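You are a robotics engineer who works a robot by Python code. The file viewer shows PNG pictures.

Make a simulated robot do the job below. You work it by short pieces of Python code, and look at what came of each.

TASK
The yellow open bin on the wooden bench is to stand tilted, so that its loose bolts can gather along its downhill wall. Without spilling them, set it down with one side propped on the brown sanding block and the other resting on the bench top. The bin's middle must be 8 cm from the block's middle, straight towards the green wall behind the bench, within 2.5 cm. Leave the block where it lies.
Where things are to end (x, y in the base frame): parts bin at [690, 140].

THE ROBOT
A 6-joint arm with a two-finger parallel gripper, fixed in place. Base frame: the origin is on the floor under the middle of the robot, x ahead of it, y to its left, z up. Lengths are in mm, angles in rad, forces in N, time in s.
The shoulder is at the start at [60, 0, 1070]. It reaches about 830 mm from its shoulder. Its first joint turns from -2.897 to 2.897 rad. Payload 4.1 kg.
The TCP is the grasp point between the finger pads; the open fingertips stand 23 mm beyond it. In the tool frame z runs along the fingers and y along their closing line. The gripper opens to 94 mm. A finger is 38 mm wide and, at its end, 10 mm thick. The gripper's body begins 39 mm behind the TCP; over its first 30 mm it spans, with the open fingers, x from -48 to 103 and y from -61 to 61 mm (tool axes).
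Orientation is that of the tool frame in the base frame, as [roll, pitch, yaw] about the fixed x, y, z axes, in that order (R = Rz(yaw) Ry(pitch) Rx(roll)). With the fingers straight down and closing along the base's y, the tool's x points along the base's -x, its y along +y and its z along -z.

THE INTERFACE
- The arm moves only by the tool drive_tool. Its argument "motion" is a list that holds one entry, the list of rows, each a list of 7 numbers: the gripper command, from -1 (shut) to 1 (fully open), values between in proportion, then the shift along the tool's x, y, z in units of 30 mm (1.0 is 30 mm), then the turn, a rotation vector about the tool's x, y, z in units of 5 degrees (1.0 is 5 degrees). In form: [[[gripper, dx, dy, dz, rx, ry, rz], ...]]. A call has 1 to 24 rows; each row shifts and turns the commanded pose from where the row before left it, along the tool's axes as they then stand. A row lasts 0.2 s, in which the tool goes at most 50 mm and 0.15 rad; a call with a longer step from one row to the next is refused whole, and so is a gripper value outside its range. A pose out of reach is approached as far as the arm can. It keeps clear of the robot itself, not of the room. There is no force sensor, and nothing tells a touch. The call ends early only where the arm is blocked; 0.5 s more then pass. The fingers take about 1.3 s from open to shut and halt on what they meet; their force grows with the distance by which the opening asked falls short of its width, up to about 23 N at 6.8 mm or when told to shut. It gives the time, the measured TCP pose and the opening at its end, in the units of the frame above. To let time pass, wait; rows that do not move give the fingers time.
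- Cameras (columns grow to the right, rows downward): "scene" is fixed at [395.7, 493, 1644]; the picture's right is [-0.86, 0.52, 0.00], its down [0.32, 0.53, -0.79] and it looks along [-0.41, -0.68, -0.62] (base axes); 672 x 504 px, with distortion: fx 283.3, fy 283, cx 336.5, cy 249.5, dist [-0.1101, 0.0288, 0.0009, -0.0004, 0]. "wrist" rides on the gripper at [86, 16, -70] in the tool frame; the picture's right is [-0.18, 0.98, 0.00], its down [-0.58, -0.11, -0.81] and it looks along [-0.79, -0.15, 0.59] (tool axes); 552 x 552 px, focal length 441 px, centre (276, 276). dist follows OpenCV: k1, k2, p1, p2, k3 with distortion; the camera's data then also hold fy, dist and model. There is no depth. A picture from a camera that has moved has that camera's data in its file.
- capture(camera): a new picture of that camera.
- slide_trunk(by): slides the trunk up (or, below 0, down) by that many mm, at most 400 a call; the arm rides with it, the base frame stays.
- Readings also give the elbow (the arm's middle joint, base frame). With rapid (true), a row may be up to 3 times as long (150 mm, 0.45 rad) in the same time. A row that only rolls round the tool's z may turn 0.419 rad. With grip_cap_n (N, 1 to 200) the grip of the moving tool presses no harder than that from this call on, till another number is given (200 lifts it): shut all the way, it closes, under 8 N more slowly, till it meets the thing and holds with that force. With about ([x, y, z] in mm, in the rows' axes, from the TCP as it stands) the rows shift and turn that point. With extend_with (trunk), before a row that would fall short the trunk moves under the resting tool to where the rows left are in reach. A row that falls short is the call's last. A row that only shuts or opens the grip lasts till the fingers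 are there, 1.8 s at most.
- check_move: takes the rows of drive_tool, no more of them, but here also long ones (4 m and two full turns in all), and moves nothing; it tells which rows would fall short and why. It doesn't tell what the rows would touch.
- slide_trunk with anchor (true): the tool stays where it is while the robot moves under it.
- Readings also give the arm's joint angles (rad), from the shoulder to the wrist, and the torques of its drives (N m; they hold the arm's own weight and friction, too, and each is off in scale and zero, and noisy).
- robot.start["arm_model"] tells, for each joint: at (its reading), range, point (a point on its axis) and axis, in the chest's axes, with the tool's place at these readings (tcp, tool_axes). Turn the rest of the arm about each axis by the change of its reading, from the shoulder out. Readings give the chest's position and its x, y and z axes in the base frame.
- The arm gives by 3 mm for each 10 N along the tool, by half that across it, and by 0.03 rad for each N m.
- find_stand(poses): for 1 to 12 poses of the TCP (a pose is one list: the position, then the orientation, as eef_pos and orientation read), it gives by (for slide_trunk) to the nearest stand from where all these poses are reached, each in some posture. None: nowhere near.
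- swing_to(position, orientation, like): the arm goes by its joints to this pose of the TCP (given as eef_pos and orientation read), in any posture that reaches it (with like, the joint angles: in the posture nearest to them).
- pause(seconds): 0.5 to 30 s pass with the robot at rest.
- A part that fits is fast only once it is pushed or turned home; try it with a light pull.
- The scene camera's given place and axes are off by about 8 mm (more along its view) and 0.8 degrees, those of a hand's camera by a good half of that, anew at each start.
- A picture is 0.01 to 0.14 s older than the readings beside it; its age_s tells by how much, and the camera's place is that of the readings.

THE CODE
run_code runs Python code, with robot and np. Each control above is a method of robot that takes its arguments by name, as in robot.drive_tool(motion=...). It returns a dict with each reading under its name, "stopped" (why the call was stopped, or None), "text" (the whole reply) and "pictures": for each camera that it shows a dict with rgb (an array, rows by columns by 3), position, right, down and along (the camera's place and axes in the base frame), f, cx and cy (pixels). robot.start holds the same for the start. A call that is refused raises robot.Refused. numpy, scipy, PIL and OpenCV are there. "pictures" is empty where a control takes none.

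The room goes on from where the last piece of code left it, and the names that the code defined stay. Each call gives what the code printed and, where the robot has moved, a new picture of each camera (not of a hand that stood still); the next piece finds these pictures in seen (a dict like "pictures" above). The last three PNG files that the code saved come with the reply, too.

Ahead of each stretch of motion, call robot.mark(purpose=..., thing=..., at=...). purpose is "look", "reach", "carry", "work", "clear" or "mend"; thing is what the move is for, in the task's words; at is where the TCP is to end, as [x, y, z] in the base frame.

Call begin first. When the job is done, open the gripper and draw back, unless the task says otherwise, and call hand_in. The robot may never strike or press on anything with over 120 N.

Request:
begin()

```text
The code runs in /workdir/runs/start0.
t: 0.0
eef_pos: [275.2, -240.9, 1214.8]
orientation: [-3.141, 0.0, 3.14]
opening: 94.1
joint angles: [0.846, -0.168, 0.0, 1.819, 0.0, 1.489, -0.845]
joint torques: [-0.09, -6.7, 0.66, -8.1, 0.13, -0.04, 0.04]
elbow: [48.6, 12.1, 1382.5]
trunk travel left (down, up): [-500.0, 90.0]
chest position: [-0.6, 0.3, 1070.1]
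chest axes: [[1.0, 0.0, 0.0], [0.0, 1.0, 0.0], [0.0, 0.0, 1.0]]
at 0 s; pictures: scene, wrist
```

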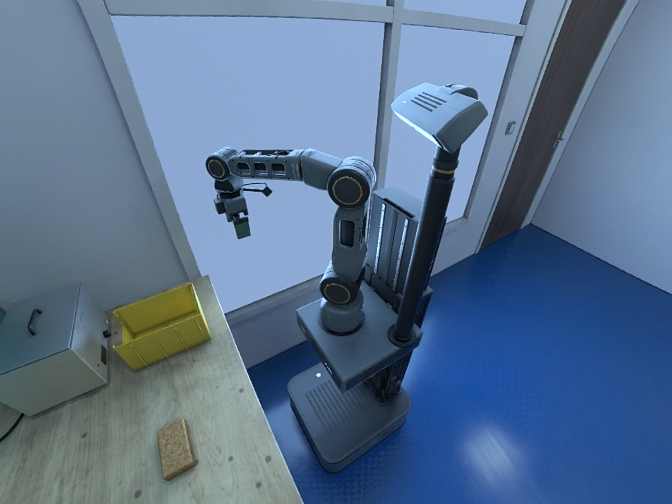

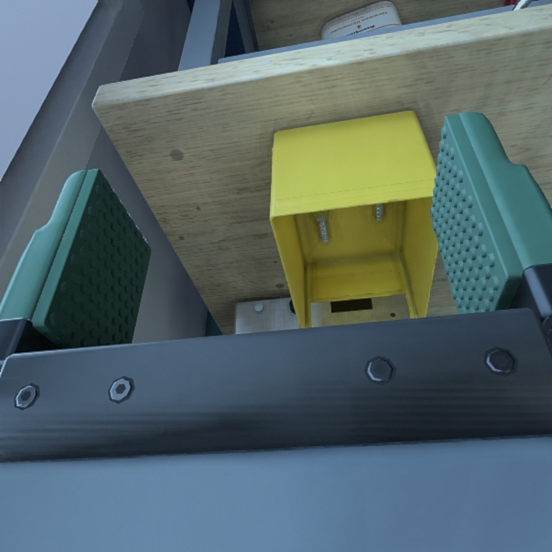

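```python
import cv2
from PIL import Image
print(robot.start.keys())
for k,v in robot.start.items():
    if k!='pictures': print(k, v)
for c,p in robot.start['pictures'].items():
    print(c,{k:v for k,v in p.items() if k!='rgb'})
s=robot.start['pictures']['scene']['rgb']
Image.fromarray(s[250:504,0:320]).resize((1280,1016),Image.LANCZOS).save('s.png')
w=robot.start['pictures']['wrist']['rgb']
Image.fromarray(w).resize((1104,1104),Image.LANCZOS).save('w.png')
```

```text
dict_keys(['stopped', 'text', 't', 'eef_pos', 'orientation', 'opening', 'joint angles', 'joint torques', 'elbow', 'trunk travel left (down, up)', 'chest position', 'chest axes', 'pictures', 'arm_model'])
stopped None
text t: 0.0
eef_pos: [275.2, -240.9, 1214.8]
orientation: [-3.141, 0.0, 3.14]
opening: 94.1
joint angles: [0.846, -0.168, 0.0, 1.819, 0.0, 1.489, -0.845]
joint torques: [-0.09, -6.7, 0.66, -8.1, 0.13, -0.04, 0.04]
elbow: [48.6, 12.1, 1382.5]
trunk travel left (down, up): [-500.0, 90.0]
chest position: [-0.6, 0.3, 1070.1]
chest axes: [[1.0, 0.0, 0.0], [0.0, 1.0, 0.0], [0.0, 0.0, 1.0]]
t 0.0
eef_pos [275.2, -240.9, 1214.8]
orientation [-3.141, 0.0, 3.14]
opening 94.1
joint angles [0.846, -0.168, 0.0, 1.819, 0.0, 1.489, -0.845]
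joint torques [-0.09, -6.7, 0.66, -8.1, 0.13, -0.04, 0.04]
elbow [48.6, 12.1, 1382.5]
trunk travel left (down, up) [-500.0, 90.0]
chest position [-0.6, 0.3, 1070.1]
chest axes [[1.0, 0.0, 0.0], [0.0, 1.0, 0.0], [0.0, 0.0, 1.0]]
arm_model {'at': [0.84561, -0.1672, 0.0, 1.81951, 0.0, 1.48929, -0.84544], 'range': [[-2.86234, 2.86234], [-1.46608, 2.05949], [0.0, 0.0], [0.03491, 2.56563], [-2.86234, 2.86234], [-2.00713, 2.00713], [-3.00197, 3.00197]], 'point': [[60.0, 0.0, -160.8], [60.0, 0.0, 0.1], [49.7, 11.6, 92.4], [49.3, 12.1, 313.9], [122.5, -70.5, 341.2], [273.9, -241.4, 322.6], [273.9, -241.4, 252.6]], 'axis': [[0.0, 0.0, -1.0], [0.7484, 0.6632, 0.0], [0.0, 0.0, 0.0], [0.7484, 0.6632, 0.0], [0.661, -0.7459, -0.0815], [0.7484, 0.6632, 0.0], [-0.0001, 0.0, -1.0]], 'slides': [False, False, False, False, False, False, False], 'tcp': [273.9, -241.4, 145.6], 'tool_axes': [[-1.0, 0.0001, 0.0001], [0.0001, 1.0, 0.0], [-0.0001, 0.0, -1.0]]}
scene {'position': array([ 395.7,  493. , 1644. ]), 'right': array([-0.8567,  0.5158,  0.    ]), 'down': array([ 0.3176,  0.5275, -0.788 ]), 'along': array([-0.4064, -0.6751, -0.6157]), 'f': 283.3, 'cx': 336.5, 'cy': 249.5, 'fy': 283.0, 'dist': array([-0.1101,  0.0288,  0.0009, -0.0004,  0.    ]), 'model': 'radial', 'age_s': 0.069}
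wrist {'position': array([ 188.8, -226.5, 1285.6]), 'right': array([ 0.1854,  0.9827, -0.    ]), 'down': array([ 0.5817, -0.1098,  0.806 ]), 'along': array([ 0.792 , -0.1494, -0.5919]), 'f': 440.8, 'cx': 276.0, 'cy': 276.0, 'age_s': 0.029}
at 0 s; pictures: s.png, w.png
```

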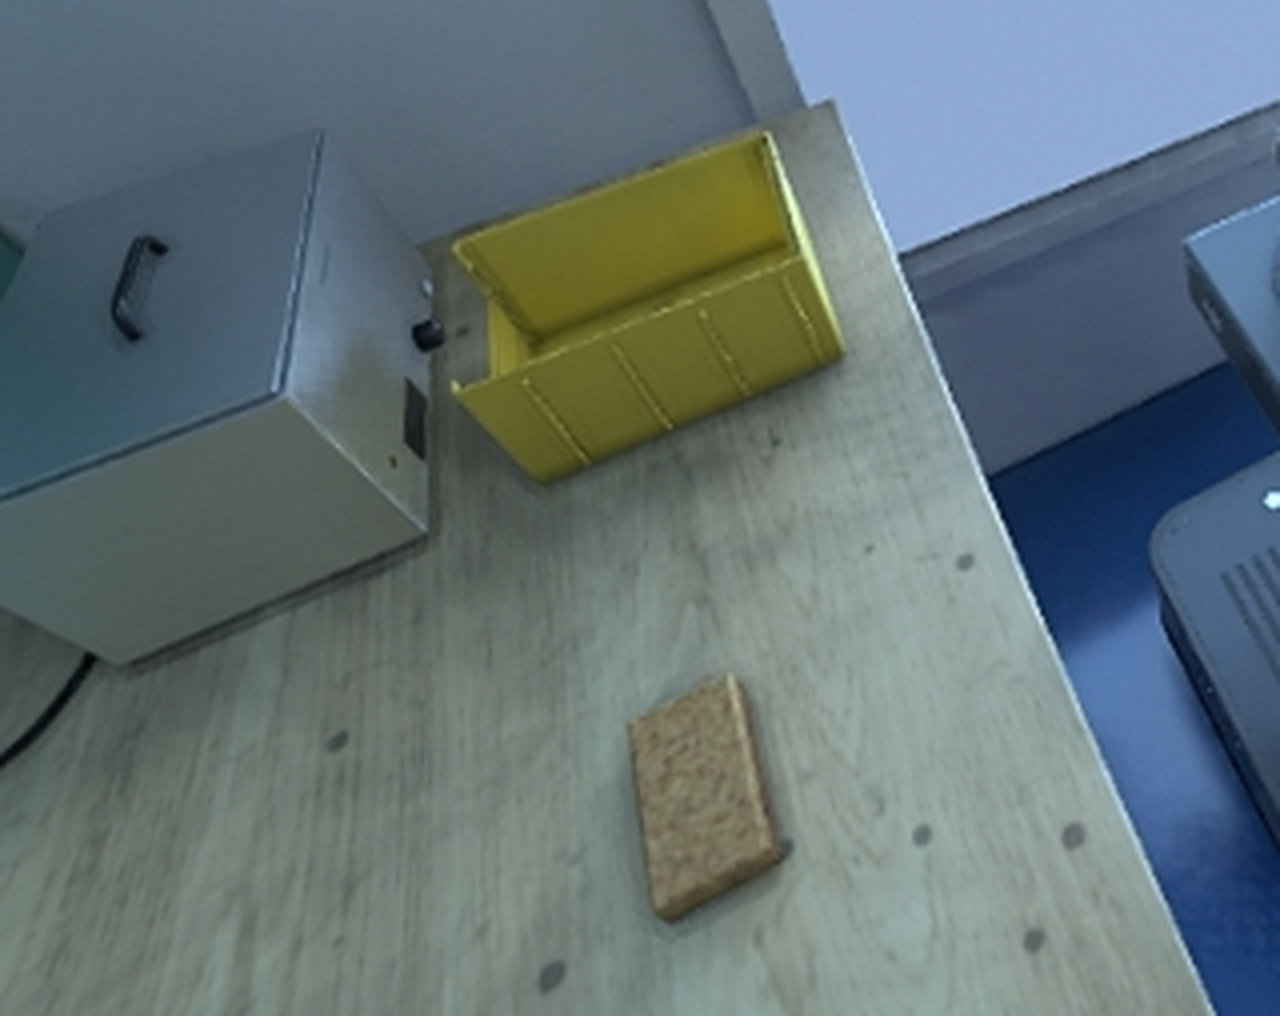

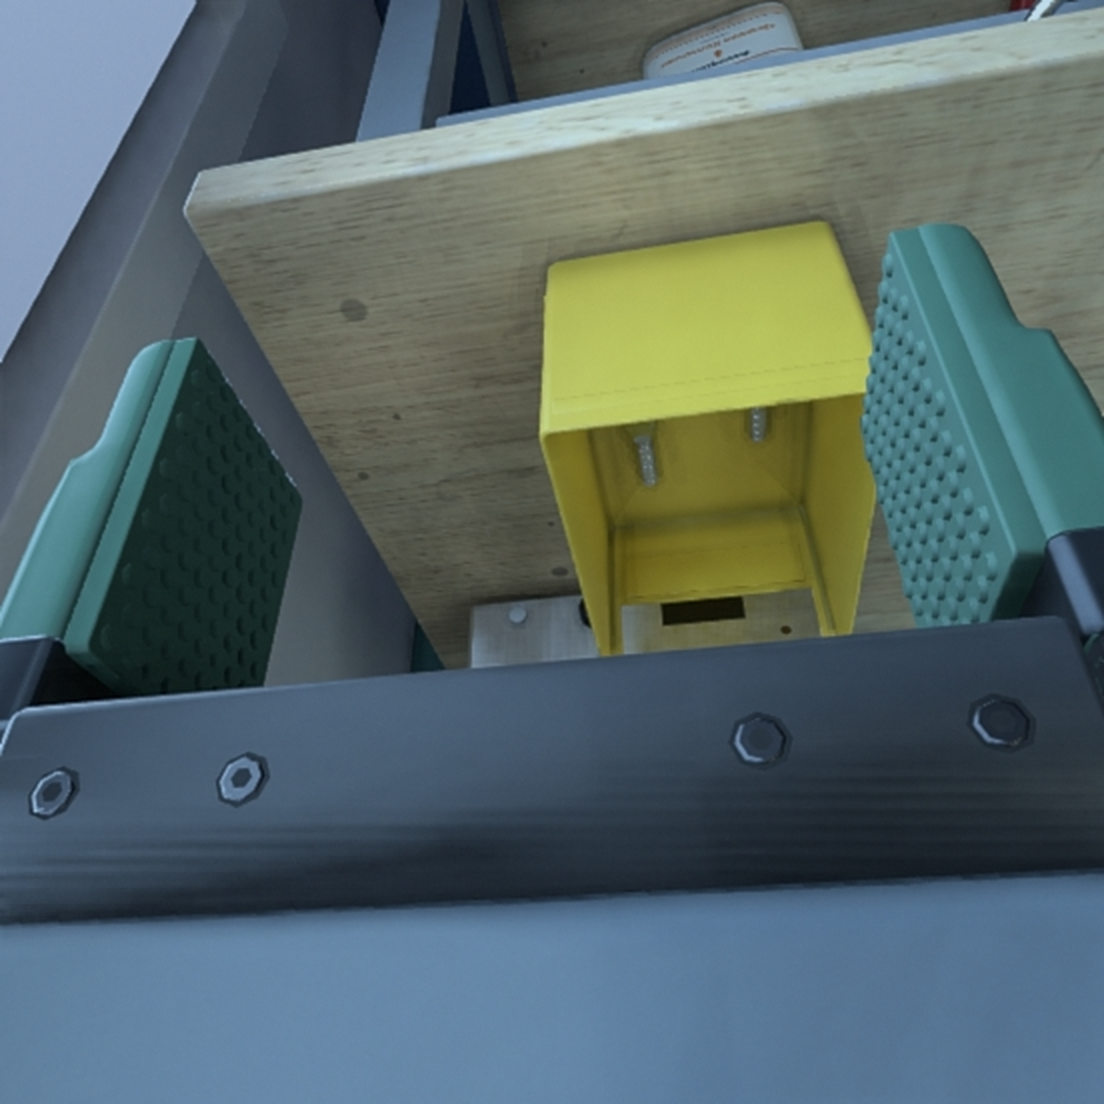

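```python
def ray(p,u,v):
    if 'dist' in p:
        K=np.array([[p['f'],0,p['cx']],[0,p.get('fy',p['f']),p['cy']],[0,0,1]])
        x,y=cv2.undistortPointsIter(np.array([[[u,v]]],float),K,np.array(p['dist'],float),None,None,(cv2.TERM_CRITERIA_COUNT|cv2.TERM_CRITERIA_EPS,100,1e-9))[0,0]
    else:
        x=(u-p['cx'])/p['f'];y=(v-p['cy'])/p['f']
    d=x*np.array(p['right'])+y*np.array(p['down'])+np.array(p['along'])
    return np.array(p['position'],float),d/np.linalg.norm(d)
def proj(p,X):
    X=np.atleast_2d(X)-np.array(p['position'])
    c=np.stack([X@p['right'],X@p['down'],X@p['along']],1)
    x=c[:,0]/c[:,2];y=c[:,1]/c[:,2]
    if 'dist' in p:
        k1,k2,p1,p2,k3=p['dist'];r2=x*x+y*y;f=1+k1*r2+k2*r2**2+k3*r2**3
        x,y=x*f+2*p1*x*y+p2*(r2+2*x*x),y*f+p1*(r2+2*y*y)+2*p2*x*y
    return np.stack([x*p['f']+p['cx'],y*p.get('fy',p['f'])+p['cy']],1)
def onz(p,u,v,z):
    o,d=ray(p,u,v);return o+d*(z-o[2])/d[2]
def tri(*rs):
    A=np.zeros((3,3));b=np.zeros(3)
    for o,d in rs:
        M=np.eye(3)-np.outer(d,d);A+=M;b+=M@o
    X=np.linalg.solve(A,b)
    return X.round(1),[round(float(np.linalg.norm(np.cross(X-o,d))),1) for o,d in rs]
S0=robot.start['pictures']['scene'];W0=robot.start['pictures']['wrist']
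sp=lambda x,y:((x+.5)/4-.5,250+(y+.5)/4-.5)
wp=lambda x,y:((x+.5)/2-.5,(y+.5)/2-.5)
for n,a,b in [('bench corner',(833,101),(186,210)),('bin top near -y',(768,133),(541,432)),('bin bottom near +y',(843,353),(828,222)),('knot',(462,330),(560,571)),('lamp',(427,288),(518,615)),('dot',(393,462),(786,630)),('lowwall -y',(490,300),(622,603))]:
    print(n,tri(ray(S0,*sp(*a)),ray(W0,*wp(*b))))
def crop(p,box,k,name):
    x0,y0,x1,y1=box
    Image.fromarray(p['rgb'][y0:y1,x0:x1]).resize(((x1-x0)*k,(y1-y0)*k),Image.BICUBIC).save(name)
crop(S0,(100,270,225,380),9,'a.png');crop(S0,(140,405,215,490),12,'b.png');crop(W0,(255,95,455,345),5,'c.png')
```

```text
bench corner (array([ 414.6, -463.2,  878.8]), [6.2, 6.2])
bin top near -y (array([ 467.5, -285.4, 1013.7]), [3.0, 3.0])
bin bottom near +y (array([ 468.8, -141.5,  896.5]), [4.5, 4.5])
knot (array([ 753.1, -328.7,  887.5]), [4.3, 4.3])
lamp (array([ 770.5, -365.7,  912.6]), [3.5, 3.5])
dot (array([ 768. , -161.9,  949.5]), [2.1, 2.1])
lowwall -y (array([ 701.4, -275.8,  956.1]), [3.4, 3.4])
at 0 s; pictures: a.png, b.png, c.png
```

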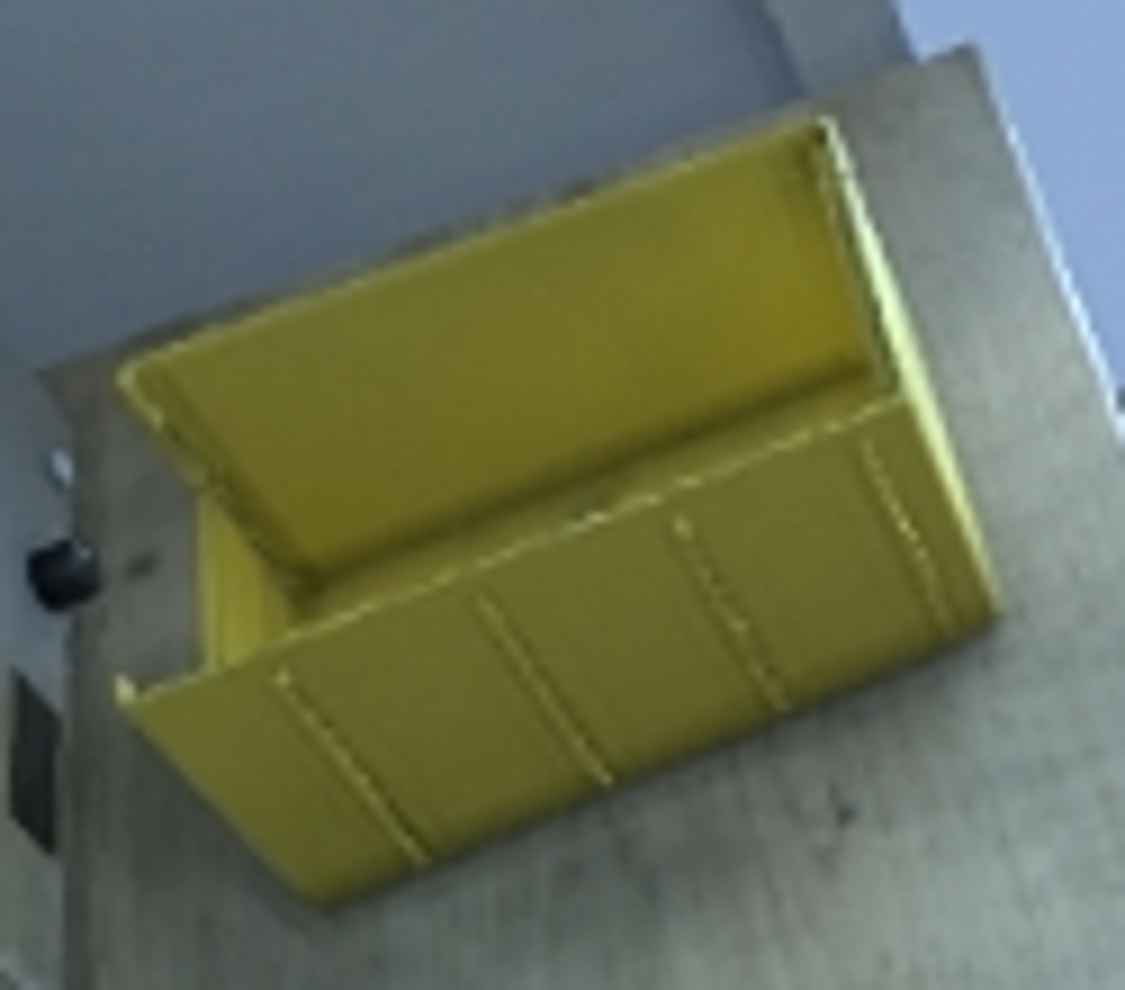

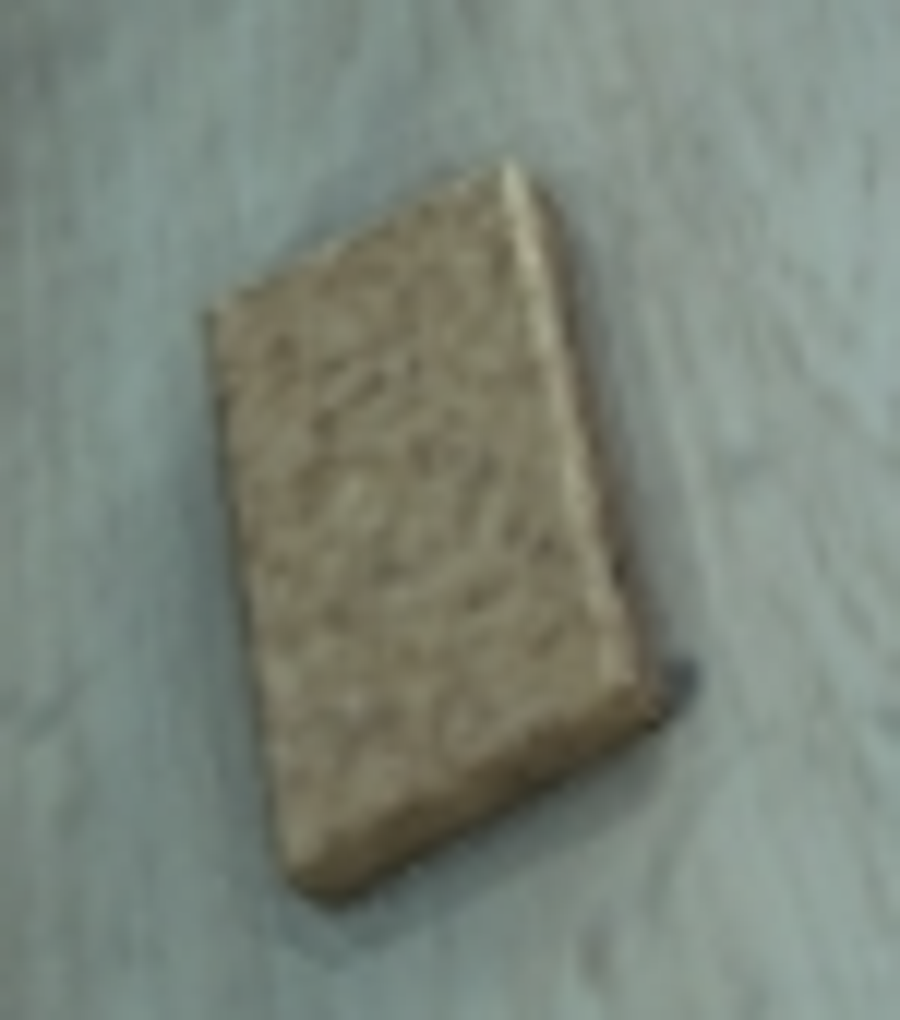

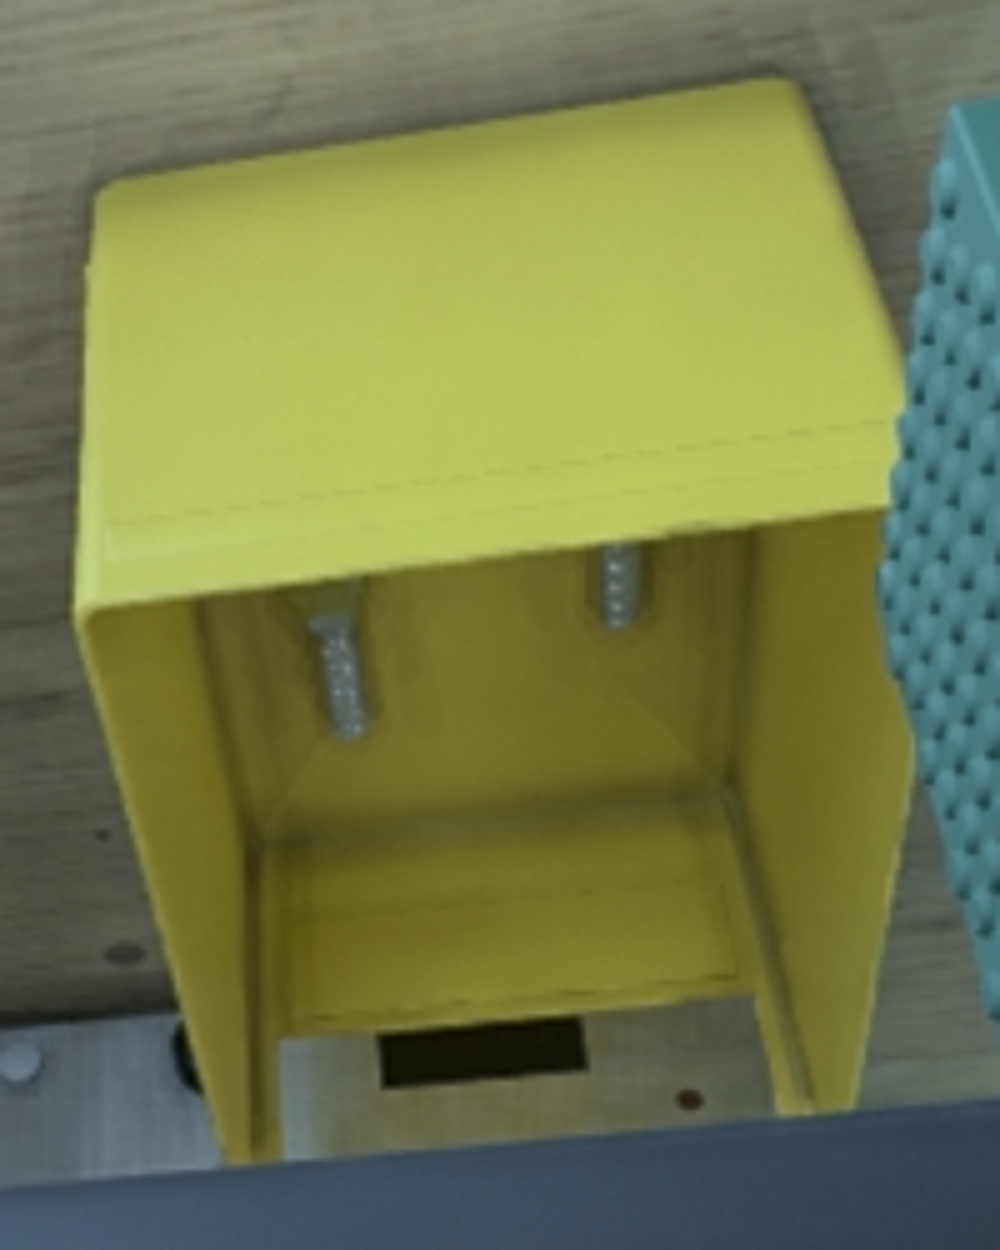

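```python
def cp(box,k): return lambda x,y:(box[0]+(x+.5)/k-.5,box[1]+(y+.5)/k-.5)
a=cp((100,270),9);b=cp((140,405),12);c=cp((255,95),5)
for zb in (880,890,900):
    print('zb',zb)
    print(' bin bottom scene',[onz(S0,*a(*q),zb).round() for q in [(1000,612),(320,910)]])
    print(' bin top scene',[onz(S0,*a(*q),zb+125).round() for q in [(828,118),(905,395),(125,710),(118,368)]])
    print(' bin bottom wrist',[onz(W0,*c(*q),zb).round() for q in [(98,182),(797,74)]])
    print(' bin top wrist',[onz(W0,*c(*q),zb+125).round() for q in [(80,610),(880,505),(228,1160),(855,1108)]])
    print(' block top',[onz(S0,*b(*q),zb+25).round() for q in [(208,312),(515,155),(635,685),(285,870)]])
    print(' block bot',[onz(S0,*b(*q),zb).round() for q in [(552,200),(665,720),(330,912)]])
    print(' box',[onz(S0,*sp(*q),zb).round() for q in [(428,535),(122,668)]], 'edge',[onz(S0,*sp(*q),zb).round() for q in [(833,101),(1215,1015)]],[onz(W0,*wp(*q),zb).round() for q in [(186,210),(1100,65),(445,668)]])
```

```text
zb 880
 bin bottom scene [array([ 473., -160.,  880.]), array([ 702., -153.,  880.])]
 bin top scene [array([ 470., -301., 1005.]), array([ 470., -153., 1005.]), array([ 704., -148., 1005.]), array([ 710., -301., 1005.])]
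 bin bottom wrist [array([ 473., -282.,  880.]), array([ 474., -136.,  880.])]
 bin top wrist [array([ 474., -285., 1005.]), array([ 474., -145., 1005.]), array([ 677., -287., 1005.]), array([ 680., -132., 1005.])]
 block top [array([651.,  70., 905.]), array([589.,  68., 905.]), array([586., 180., 905.]), array([649., 180., 905.])]
 block bot [array([590.,  68., 880.]), array([588., 179., 880.]), array([650., 180., 880.])]
 box [array([ 780., -150.,  880.]), array([ 958., -148.,  880.])] edge [array([ 419., -469.,  880.]), array([401., 367., 880.])] [array([ 408., -457.,  880.]), array([418., -23., 880.]), array([ 894., -463.,  880.])]
zb 890
 bin bottom scene [array([ 472., -151.,  890.]), array([ 698., -145.,  890.])]
 bin top scene [array([ 469., -289., 1015.]), array([ 468., -143., 1015.]), array([ 699., -138., 1015.]), array([ 705., -289., 1015.])]
 bin bottom wrist [array([ 466., -281.,  890.]), array([ 467., -138.,  890.])]
 bin top wrist [array([ 464., -283., 1015.]), array([ 464., -148., 1015.]), array([ 660., -285., 1015.]), array([ 663., -136., 1015.])]
 block top [array([648.,  76., 915.]), array([587.,  74., 915.]), array([583., 185., 915.]), array([645., 184., 915.])]
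 block bot [array([588.,  73., 890.]), array([586., 183., 890.]), array([647., 184., 890.])]
 box [array([ 775., -142.,  890.]), array([ 951., -139.,  890.])] edge [array([ 418., -457.,  890.]), array([401., 369., 890.])] [array([ 403., -452.,  890.]), array([412., -28., 890.]), array([ 877., -457.,  890.])]
zb 900
 bin bottom scene [array([ 471., -143.,  900.]), array([ 694., -136.,  900.])]
 bin top scene [array([ 468., -276., 1025.]), array([ 467., -133., 1025.]), array([ 694., -128., 1025.]), array([ 700., -276., 1025.])]
 bin bottom wrist [array([ 459., -279.,  900.]), array([ 460., -141.,  900.])]
 bin top wrist [array([ 453., -281., 1025.]), array([ 454., -151., 1025.]), array([ 642., -283., 1025.]), array([ 645., -139., 1025.])]
 block top [array([644.,  82., 925.]), array([584.,  80., 925.]), array([581., 189., 925.]), array([642., 188., 925.])]
 block bot [array([585.,  79., 900.]), array([583., 187., 900.]), array([644., 188., 900.])]
 box [array([ 770., -133.,  900.]), array([ 944., -131.,  900.])] edge [array([ 418., -444.,  900.]), array([401., 370., 900.])] [array([ 397., -446.,  900.]), array([406., -33., 900.]), array([ 859., -451.,  900.])]
at 0 s; pictures: none, as the robot has not moved
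```

```python
from scipy.spatial.transform import Rotation as Rot, Slerp
R0=np.diag([-1.,1,-1])
def Rt(pitch,roll=0,yaw=0): # forward lean, then world roll about x, yaw about z (deg)
    return Rot.from_euler('z',yaw,degrees=True).as_matrix()@Rot.from_euler('y',-pitch,degrees=True).as_matrix()@Rot.from_euler('x',roll,degrees=True).as_matrix()@R0
def pose(r): return np.array(r['eef_pos'],float),Rot.from_euler('xyz',r['orientation']).as_matrix()
cmd=list(pose(robot.start))
def rows_of(ps,start=None):
    p,R=start or cmd;rows=[]
    for g,q,Q in ps:
        d=R.T@(np.array(q)-p)/30;w=Rot.from_matrix(R.T@Q).as_rotvec()/np.radians(5)
        rows.append([float(g),*map(float,d),*map(float,w)]);p,R=np.array(q,float),Q
    return rows
def ease(n):
    t=np.arange(1,n+1)/n;return t*t*(3-2*t)
def line(q,Q,n,g0,g1=None):
    g1=g0 if g1 is None else g1
    sl=Slerp([0,1],Rot.from_matrix([cmd[1],Q]))
    return [(g0+(g1-g0)*s,cmd[0]+(np.array(q)-cmd[0])*s,sl(s).as_matrix()) for s in ease(n)]
def go(ps,**k):
    global last
    r=robot.drive_tool(motion=[rows_of(ps)],**k);last=r
    cmd[0],cmd[1]=np.array(ps[-1][1],float),ps[-1][2]
    p,R=pose(r)
    print(r['text']);print('stopped',r['stopped'],'err',(p-cmd[0]).round(1),np.degrees(Rot.from_matrix(R@cmd[1].T).as_rotvec()).round(2))
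    return r
ps=[(0,[552,-284,1084],Rt(15)),(0,[575,-284,997],Rt(15)),(-1,[575,-284,1070],Rt(15)),(-1,[620,-60,1070],Rt(15)),(-1,[692,68,1050],Rt(6.5)),(-1,[692,68,1013],Rt(6.5)),(-1,[705,68,1013],Rt(6.5)),(0,[680,68,1110],Rt(6.5))]
print(robot.check_move(motion=[rows_of(ps)])['text'])
crop(S0,(190,140,290,250),9,'a.png')
im=S0['rgb'].copy()
im=cv2.resize(im,None,fx=2,fy=2,interpolation=cv2.INTER_CUBIC)
P=proj(S0,np.array([[575,60,887],[815,60,887],[815,205,887],[575,205,887]]))*2
cv2.polylines(im,[P.astype(np.int32)],True,(255,0,0),1)
Image.fromarray(im).save('b.png')
```

```text
every row is in reach
at 0 s; pictures: scene, wrist, a.png, b.png
```

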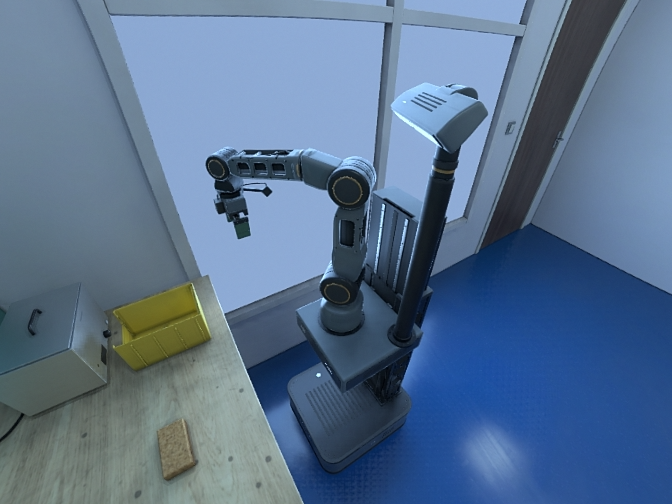

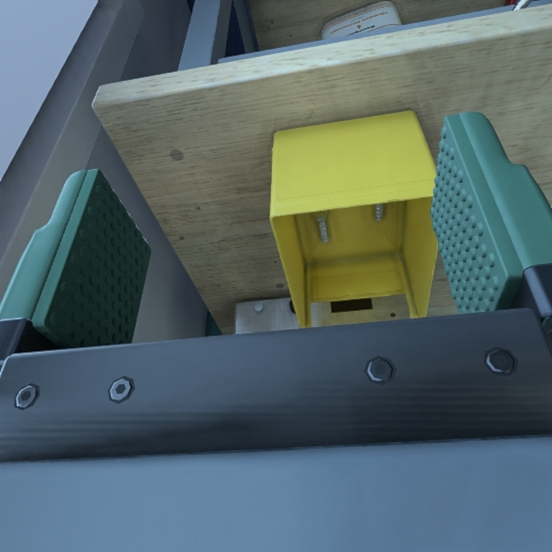

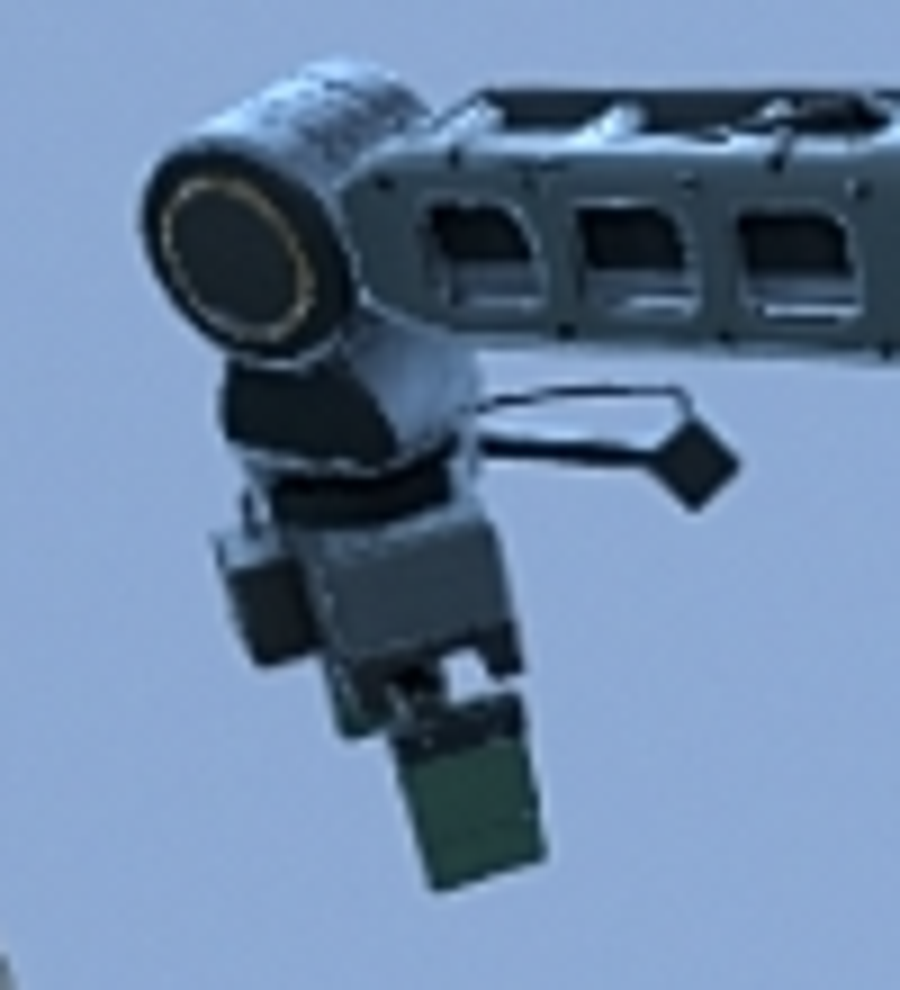

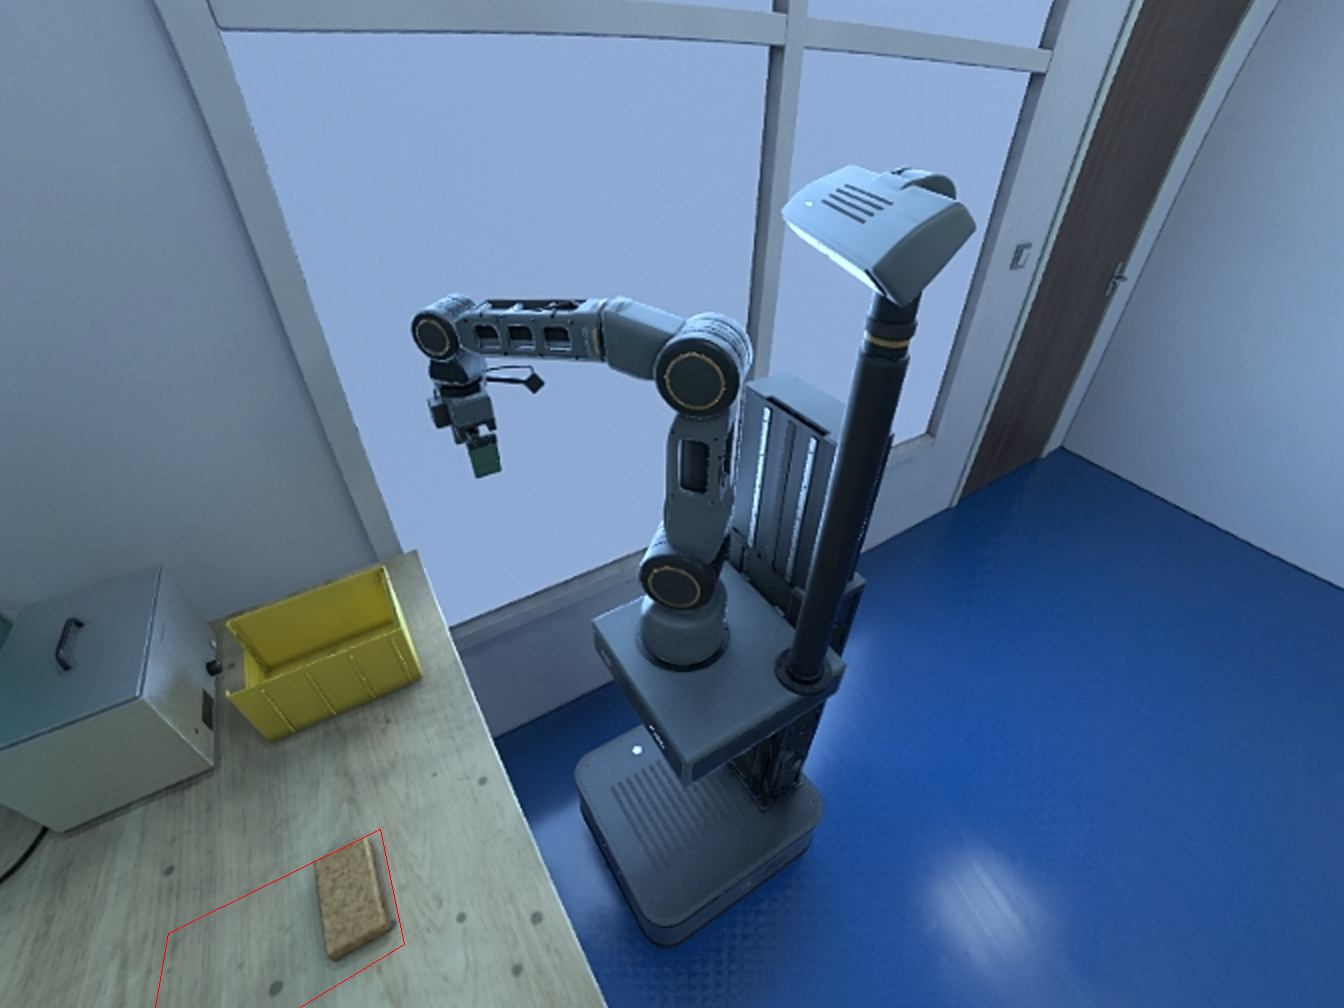

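```python
robot.mark(purpose="reach",thing="yellow bin",at=[575,-284,997])
r=go(line([552,-284,1084],Rt(15),11,1,0.1))
```

```text
t: 2.8
eef_pos: [549.8, -283.6, 1083.7]
orientation: [-3.139, 0.257, -3.14]
opening: 52.0
joint angles: [0.567, 0.552, 0.0, 1.307, 0.157, 1.068, -0.63]
joint torques: [-0.17, -18.28, 0.49, -7.83, 0.34, -0.34, -0.04]
elbow: [225.6, -106.7, 1316.2]
joints allow a turn about the tool's z of: [3.491, -2.269]
trunk travel left (down, up): [-500.0, 90.0]
chest position: [-0.7, 0.3, 1070.1]
chest axes: [[1.0, 0.0, 0.0001], [0.0, 1.0, 0.0], [-0.0001, 0.0, 1.0]]
stopped None err [-2.2  0.4 -0.3] [-0.14  0.27  0.05]
at 3 s; pictures: scene, wrist
```

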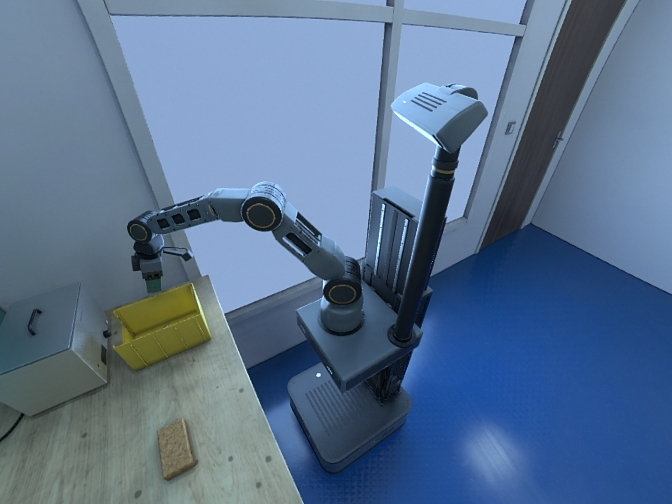

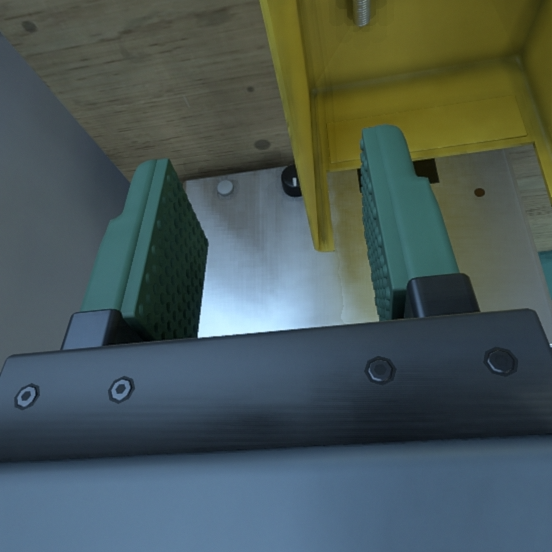

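```python
W1=seen['wrist'];S1=seen['scene']
print({k:v for k,v in W1.items() if k!='rgb'})
crop(W1,(200,0,552,280),3,'a.png');crop(W0,(215,240,455,345),5,'b.png');crop(S1,(110,205,210,325),9,'c.png')
```

```text
{'position': array([ 448.8, -267.7, 1130. ]), 'right': array([0.1765, 0.9833, 0.0451]), 'down': array([ 0.3557, -0.1064,  0.9286]), 'along': array([ 0.9178, -0.1479, -0.3685]), 'f': 440.8, 'cx': 276.0, 'cy': 276.0, 'age_s': 0.017}
at 3 s; pictures: a.png, b.png, c.png
```

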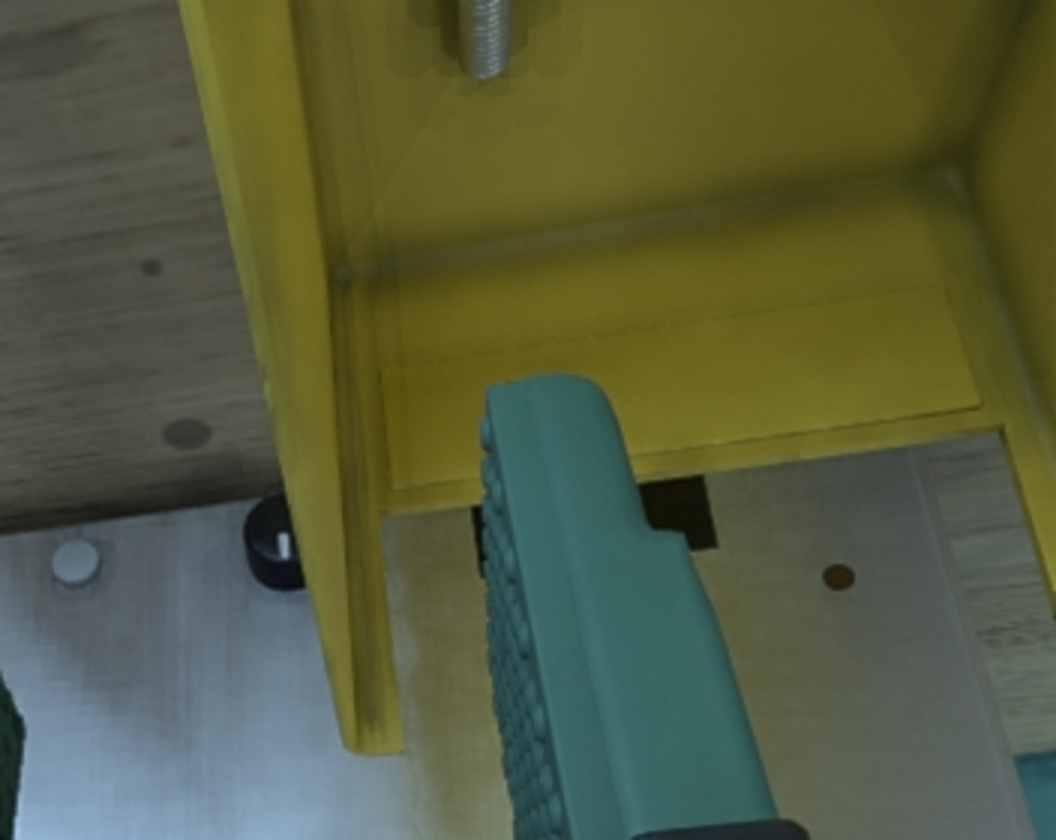

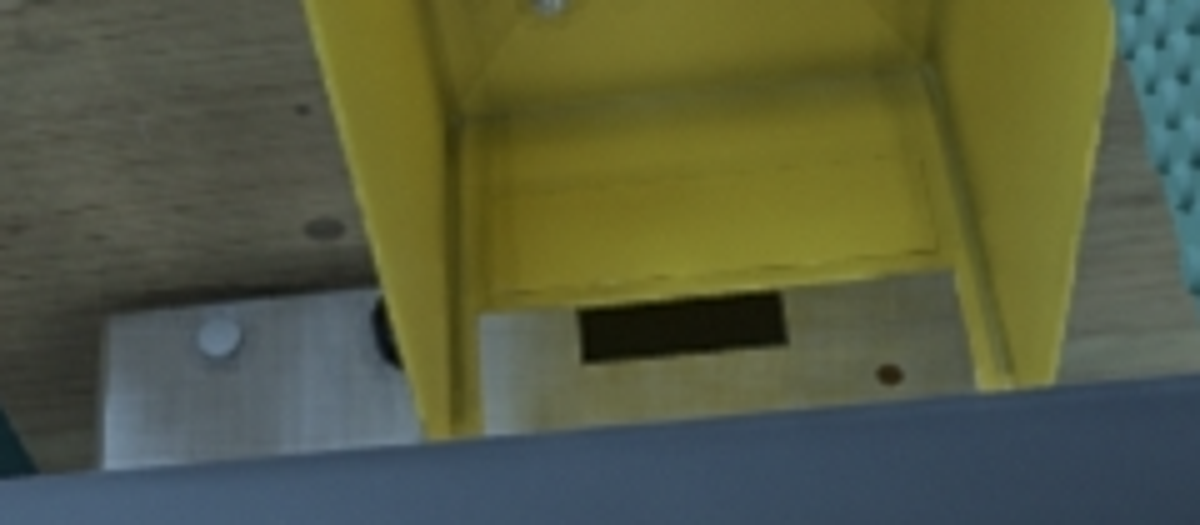

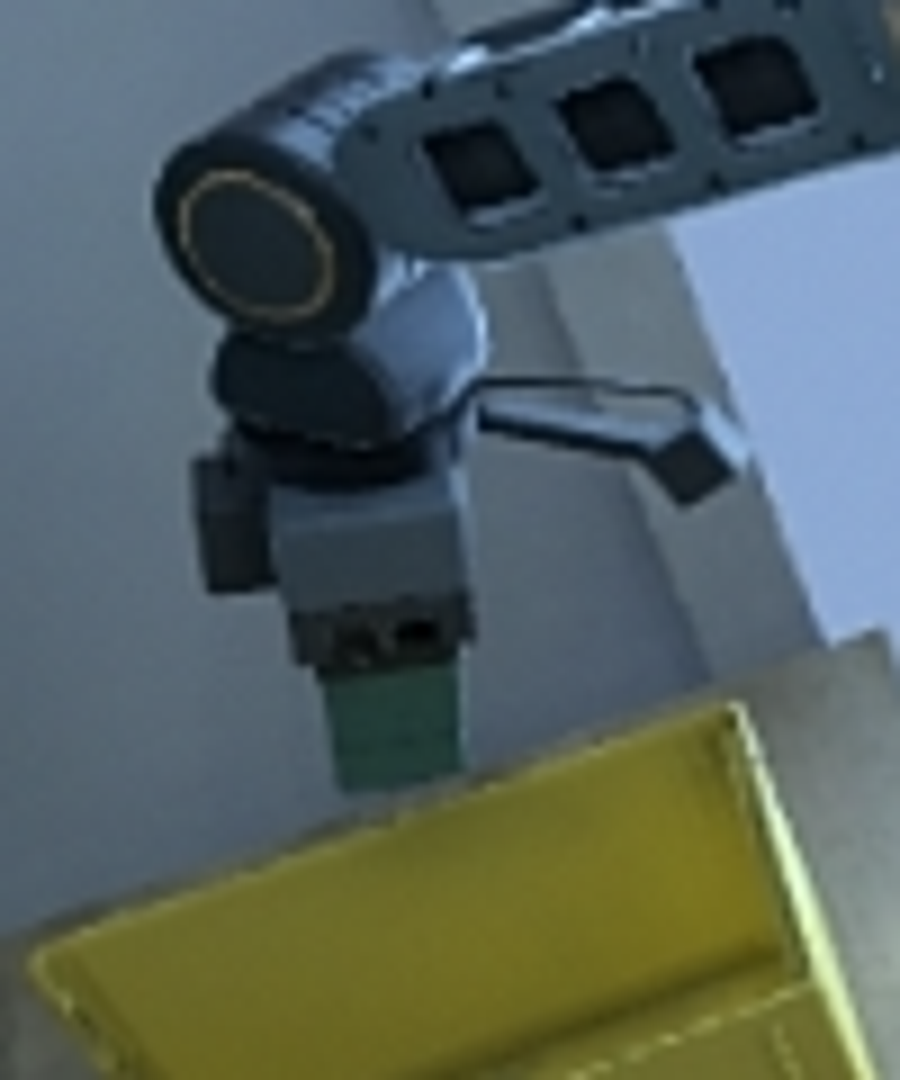

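```python
from scipy.optimize import least_squares
T0=pose(robot.start);T1=pose(last)
a=cp((100,270),9);b=cp((140,405),12);c=cp((255,95),5);d0=cp((215,240),5);d1=cp((200,0),3);f0=cp((190,140),9);f1=cp((110,205),9)
def adjS(p,x):
    q=dict(p);R=Rot.from_rotvec(x[3:6]).as_matrix();q['position']=p['position']+x[:3]
    for k in('right','down','along'):q[k]=R@p[k]
    return q
def adjW(p,T,x):
    return adjS(p,np.r_[T[1]@x[:3],T[1]@x[3:6]])
free={'knot':[('S',a(140,565)),('0',d0(325,229)),('1',d1(187,434))],
'knot2':[('0',d0(301,108)),('1',d1(151,267))],
'lamp':[('S',a(62,465)),('0',d0(219,338)),('1',d1(76,563))],
'dot':[('S',sp(393,462)),('0',d0(889,374)),('1',d1(838,577))],
'n-':[('S',a(200,490)),('0',d0(478,315)),('1',d1(384,517))],
'n+':[('0',d0(955,270)),('1',d1(1002,430))],
'disp':[('0',d0(789,344)),('1',d1(718,548))],
'bc':[('S',sp(833,101)),('0',wp(186,210))]}
names=list(free)
onb=['knot','knot2','bc']
def unpack(x):
    return {'S':adjS(S0,x[:6]),'0':adjW(W0,T0,x[6:12]),'1':adjW(W1,T1,x[6:12])}
def box(c0,yaw,L,W,zb,H):
    R=Rot.from_euler('z',yaw).as_matrix()
    return lambda i,j,k:np.array([c0[0],c0[1],zb])+R@np.array([i*L/2,j*W/2,k*H])
def res(x):
    C=unpack(x);zb=x[12];B=box(x[13:15],x[15],x[16],x[17],zb,x[18]);K=box(x[19:21],x[21],x[22],x[23],zb,x[24])
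    r=[x[:3]/6,x[3:6]/0.009,x[6:9]/3,x[9:12]/0.005]
    def ob(cn,X,uv,s=0.7): r.append((proj(C[cn],X)[0]-uv)/s)
    for i,n in enumerate(names):
        X=x[25+3*i:28+3*i]
        for cn,uv in free[n]: ob(cn,X,uv)
        if n in onb: r.append([(X[2]-zb)/0.7])
    for ijk,uv in [((-1,-1,1),(830,114)),((-1,1,1),(908,395)),((1,1,1),(116,710)),((1,-1,1),(112,366)),((-1,1,0),(1002,614)),((1,1,0),(318,914))]: ob('S',B(*ijk),a(*uv),0.8)
    for ijk,uv in [((-1,-1,0),(97,182)),((-1,1,0),(797,73)),((-1,-1,1),(74,606))]: ob('0',B(*ijk),c(*uv),1.2)
    ob('1',B(1,-1,1),d1(345,756),1.2)
    for ijk,uv in [((1,-1,1),(203,308)),((-1,-1,1),(518,148)),((-1,1,1),(638,690)),((1,1,1),(282,876)),((-1,1,0),(668,722)),((1,1,0),(325,918))]: ob('S',K(*ijk),b(*uv),0.7)
    for T,f,yy,uvs in [(T0,f0,54,[(435,893),(549,857)]),(T1,f1,33,[(340,794),(467,788)])]:
        for sx,uv in zip((-19,19),uvs): ob('S',T[0]+T[1]@np.array([sx,yy,23]),f(*uv),0.8)
    return np.concatenate([np.ravel(q) for q in r])
cams={'S':S0,'0':W0,'1':W1}
x0=np.r_[np.zeros(12),887,585,-212,0,235,145,125,617,127,0,62,110,25,np.concatenate([tri(*[ray(cams[cn],*uv) for cn,uv in free[n]])[0] for n in names])]
sol=least_squares(res,x0,loss='soft_l1',x_scale='jac');x=sol.x
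sd=np.sqrt(np.diag(np.linalg.inv(sol.jac.T@sol.jac)))
np.set_printoptions(suppress=True,precision=3,linewidth=150)
print('scene',x[:6],'wrist',x[6:12]);print('zb',x[12],sd[12]);print('bin',x[13:19],sd[13:19]);print('block',x[19:25],sd[19:25])
for i,n in enumerate(names):print(n,x[25+3*i:28+3*i])
print(sol.fun.round(1))
C=unpack(x);XS=x.copy()
print('rim',[onz(C['1'],*d1(*q),x[12]+x[18]).round(1) for q in [(178,0),(208,0),(262,370),(343,745)]])
```

```text
scene [ 0.127 -0.993  2.539  0.002  0.007 -0.013] wrist [ 4.126 -1.085 -3.204  0.004 -0.004 -0.012]
zb 901.7849101642566 4.337264541507133
bin [ 571.632 -210.514    0.002  229.4    142.703  120.855] [2.059 3.079 0.006 2.292 1.66  1.989]
block [604.763 130.561   0.007  61.807 110.51   20.537] [2.802 3.182 0.013 1.3   2.317 3.672]
knot [ 733.805 -320.126  901.756]
knot2 [ 673.773 -316.618  901.733]
lamp [ 748.576 -355.342  928.167]
dot [ 751.878 -158.962  958.671]
n- [ 683.774 -269.643  969.918]
n+ [ 687.261 -144.857  966.017]
disp [ 756.227 -184.788  943.462]
bc [ 398.881 -448.03   901.665]
[ 0.  -0.2  0.4  0.2  0.7 -1.4  1.4 -0.4 -1.1  0.9 -0.7 -2.4  0.2  0.1  0.   0.3 -0.  -0.1 -0.   0.3  0.8 -0.2 -0.2 -0.1  0.3  0.4  0.4  0.1 -0.3
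  0.  -0.1  0.2 -0.7 -0.1  0.3  0.1  0.4  0.3  0.6  0.2 -0.3 -0.  -0.1 -0.8  0.1  0.3  0.   0.2 -0.  -0.1  0.5 -1.3  0.1  0.1 -0.2 -1.3  0.7 -1.
 -0.4 -0.3 -1.5  1.   0.3  0.6  0.5 -2.3  0.2 -2.4 -0.5  0.2 -0.4  0.2  0.3  0.2 -0.3  0.1 -0.2  0.1  0.2 -0.5 -0.2 -0.1  1.3  0.3 -0.3  0.2 -0.4
 -0.2  0.1  0.4 -0.1 -0.1  0.2  0.2 -1.8]
rim [array([ 523.8, -282.5, 1022.6]), array([ 524.4, -279.9, 1022.6]), array([ 571.9, -282. , 1022.6]), array([ 681.7, -281.8, 1022.6])]
at 3 s; pictures: none, as the robot has not moved
```

```python
robot.mark(purpose="reach",thing="yellow bin",at=[570,-281.5,1004])
r=go(line([571,-281.5,1004],Rt(15),6,0.1,-0.3))
```

```text
t: 4.6
eef_pos: [568.9, -280.5, 1004.9]
orientation: [-3.141, 0.257, -3.14]
opening: 37.3
joint angles: [0.543, 0.677, 0.0, 1.347, 0.169, 0.902, -0.635]
joint torques: [-0.06, -18.38, 0.4, -8.08, 0.26, -0.36, 0.03]
elbow: [253.3, -113.4, 1290.0]
joints allow a turn about the tool's z of: [3.665, -2.269]
trunk travel left (down, up): [-500.0, 90.0]
chest position: [-0.6, 0.3, 1070.1]
chest axes: [[1.0, 0.0, 0.0], [0.0, 1.0, 0.0], [0.0, 0.0, 1.0]]
stopped None err [-2.1  1.   0.9] [-0.03  0.27  0.08]
at 5 s; pictures: scene, wrist
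```

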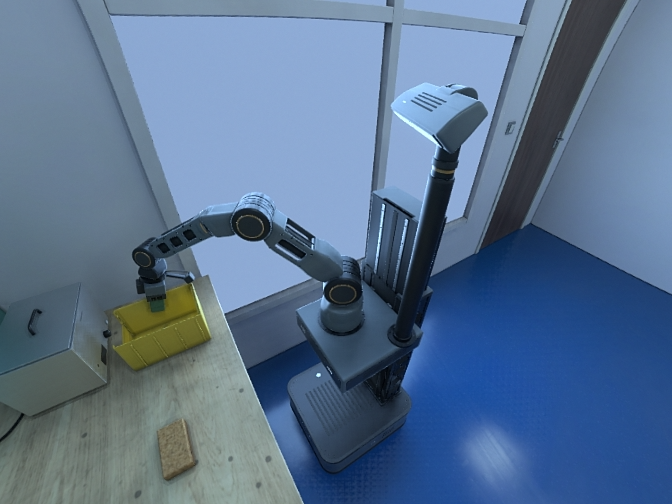

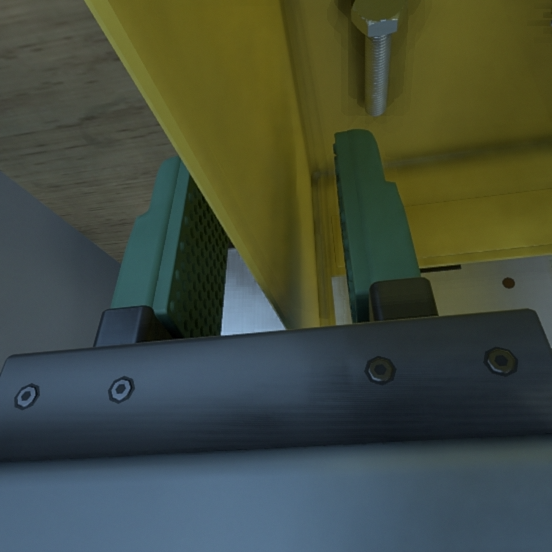

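```python
W2=seen['wrist'];S2=seen['scene'];T2=pose(last)
for xx,lab in((XS[6:12],'fit'),(np.zeros(6),'nominal')):
    c1=adjW(W1,T1,xx);c2=adjW(W2,T2,xx)
    o,dA=ray(c1,*d1(178,0));_,dB=ray(c1,*d1(343,745));n=np.cross(dA,dB)
    for uv in[(84,0),(186,168),(287,329)]:
        o2,d=ray(c2,*uv);print(lab,(o2+d*((o-o2)@n)/(d@n)).round(1))
    print(' tips',proj(c2,[T2[0]+T2[1]@np.array(q) for q in[(19,-18.6,23),(19,18.6,23),(-19,-18.6,23)]]).round())
crop(S2,(105,240,220,375),8,'a.png');crop(W2,(60,0,460,360),3,'b.png')
```

```text
fit [ 485.2 -283.1 1019.1]
fit [ 507.  -283.  1019.3]
fit [ 593.1 -282.8 1018. ]
 tips [[199. 152.]
 [340. 132.]
 [234. 244.]]
nominal [ 489.1 -281.5 1017.7]
nominal [ 510.3 -281.6 1017.9]
nominal [ 594.  -282.3 1016.3]
 tips [[190. 151.]
 [337. 128.]
 [230. 246.]]
at 5 s; pictures: a.png, b.png
```

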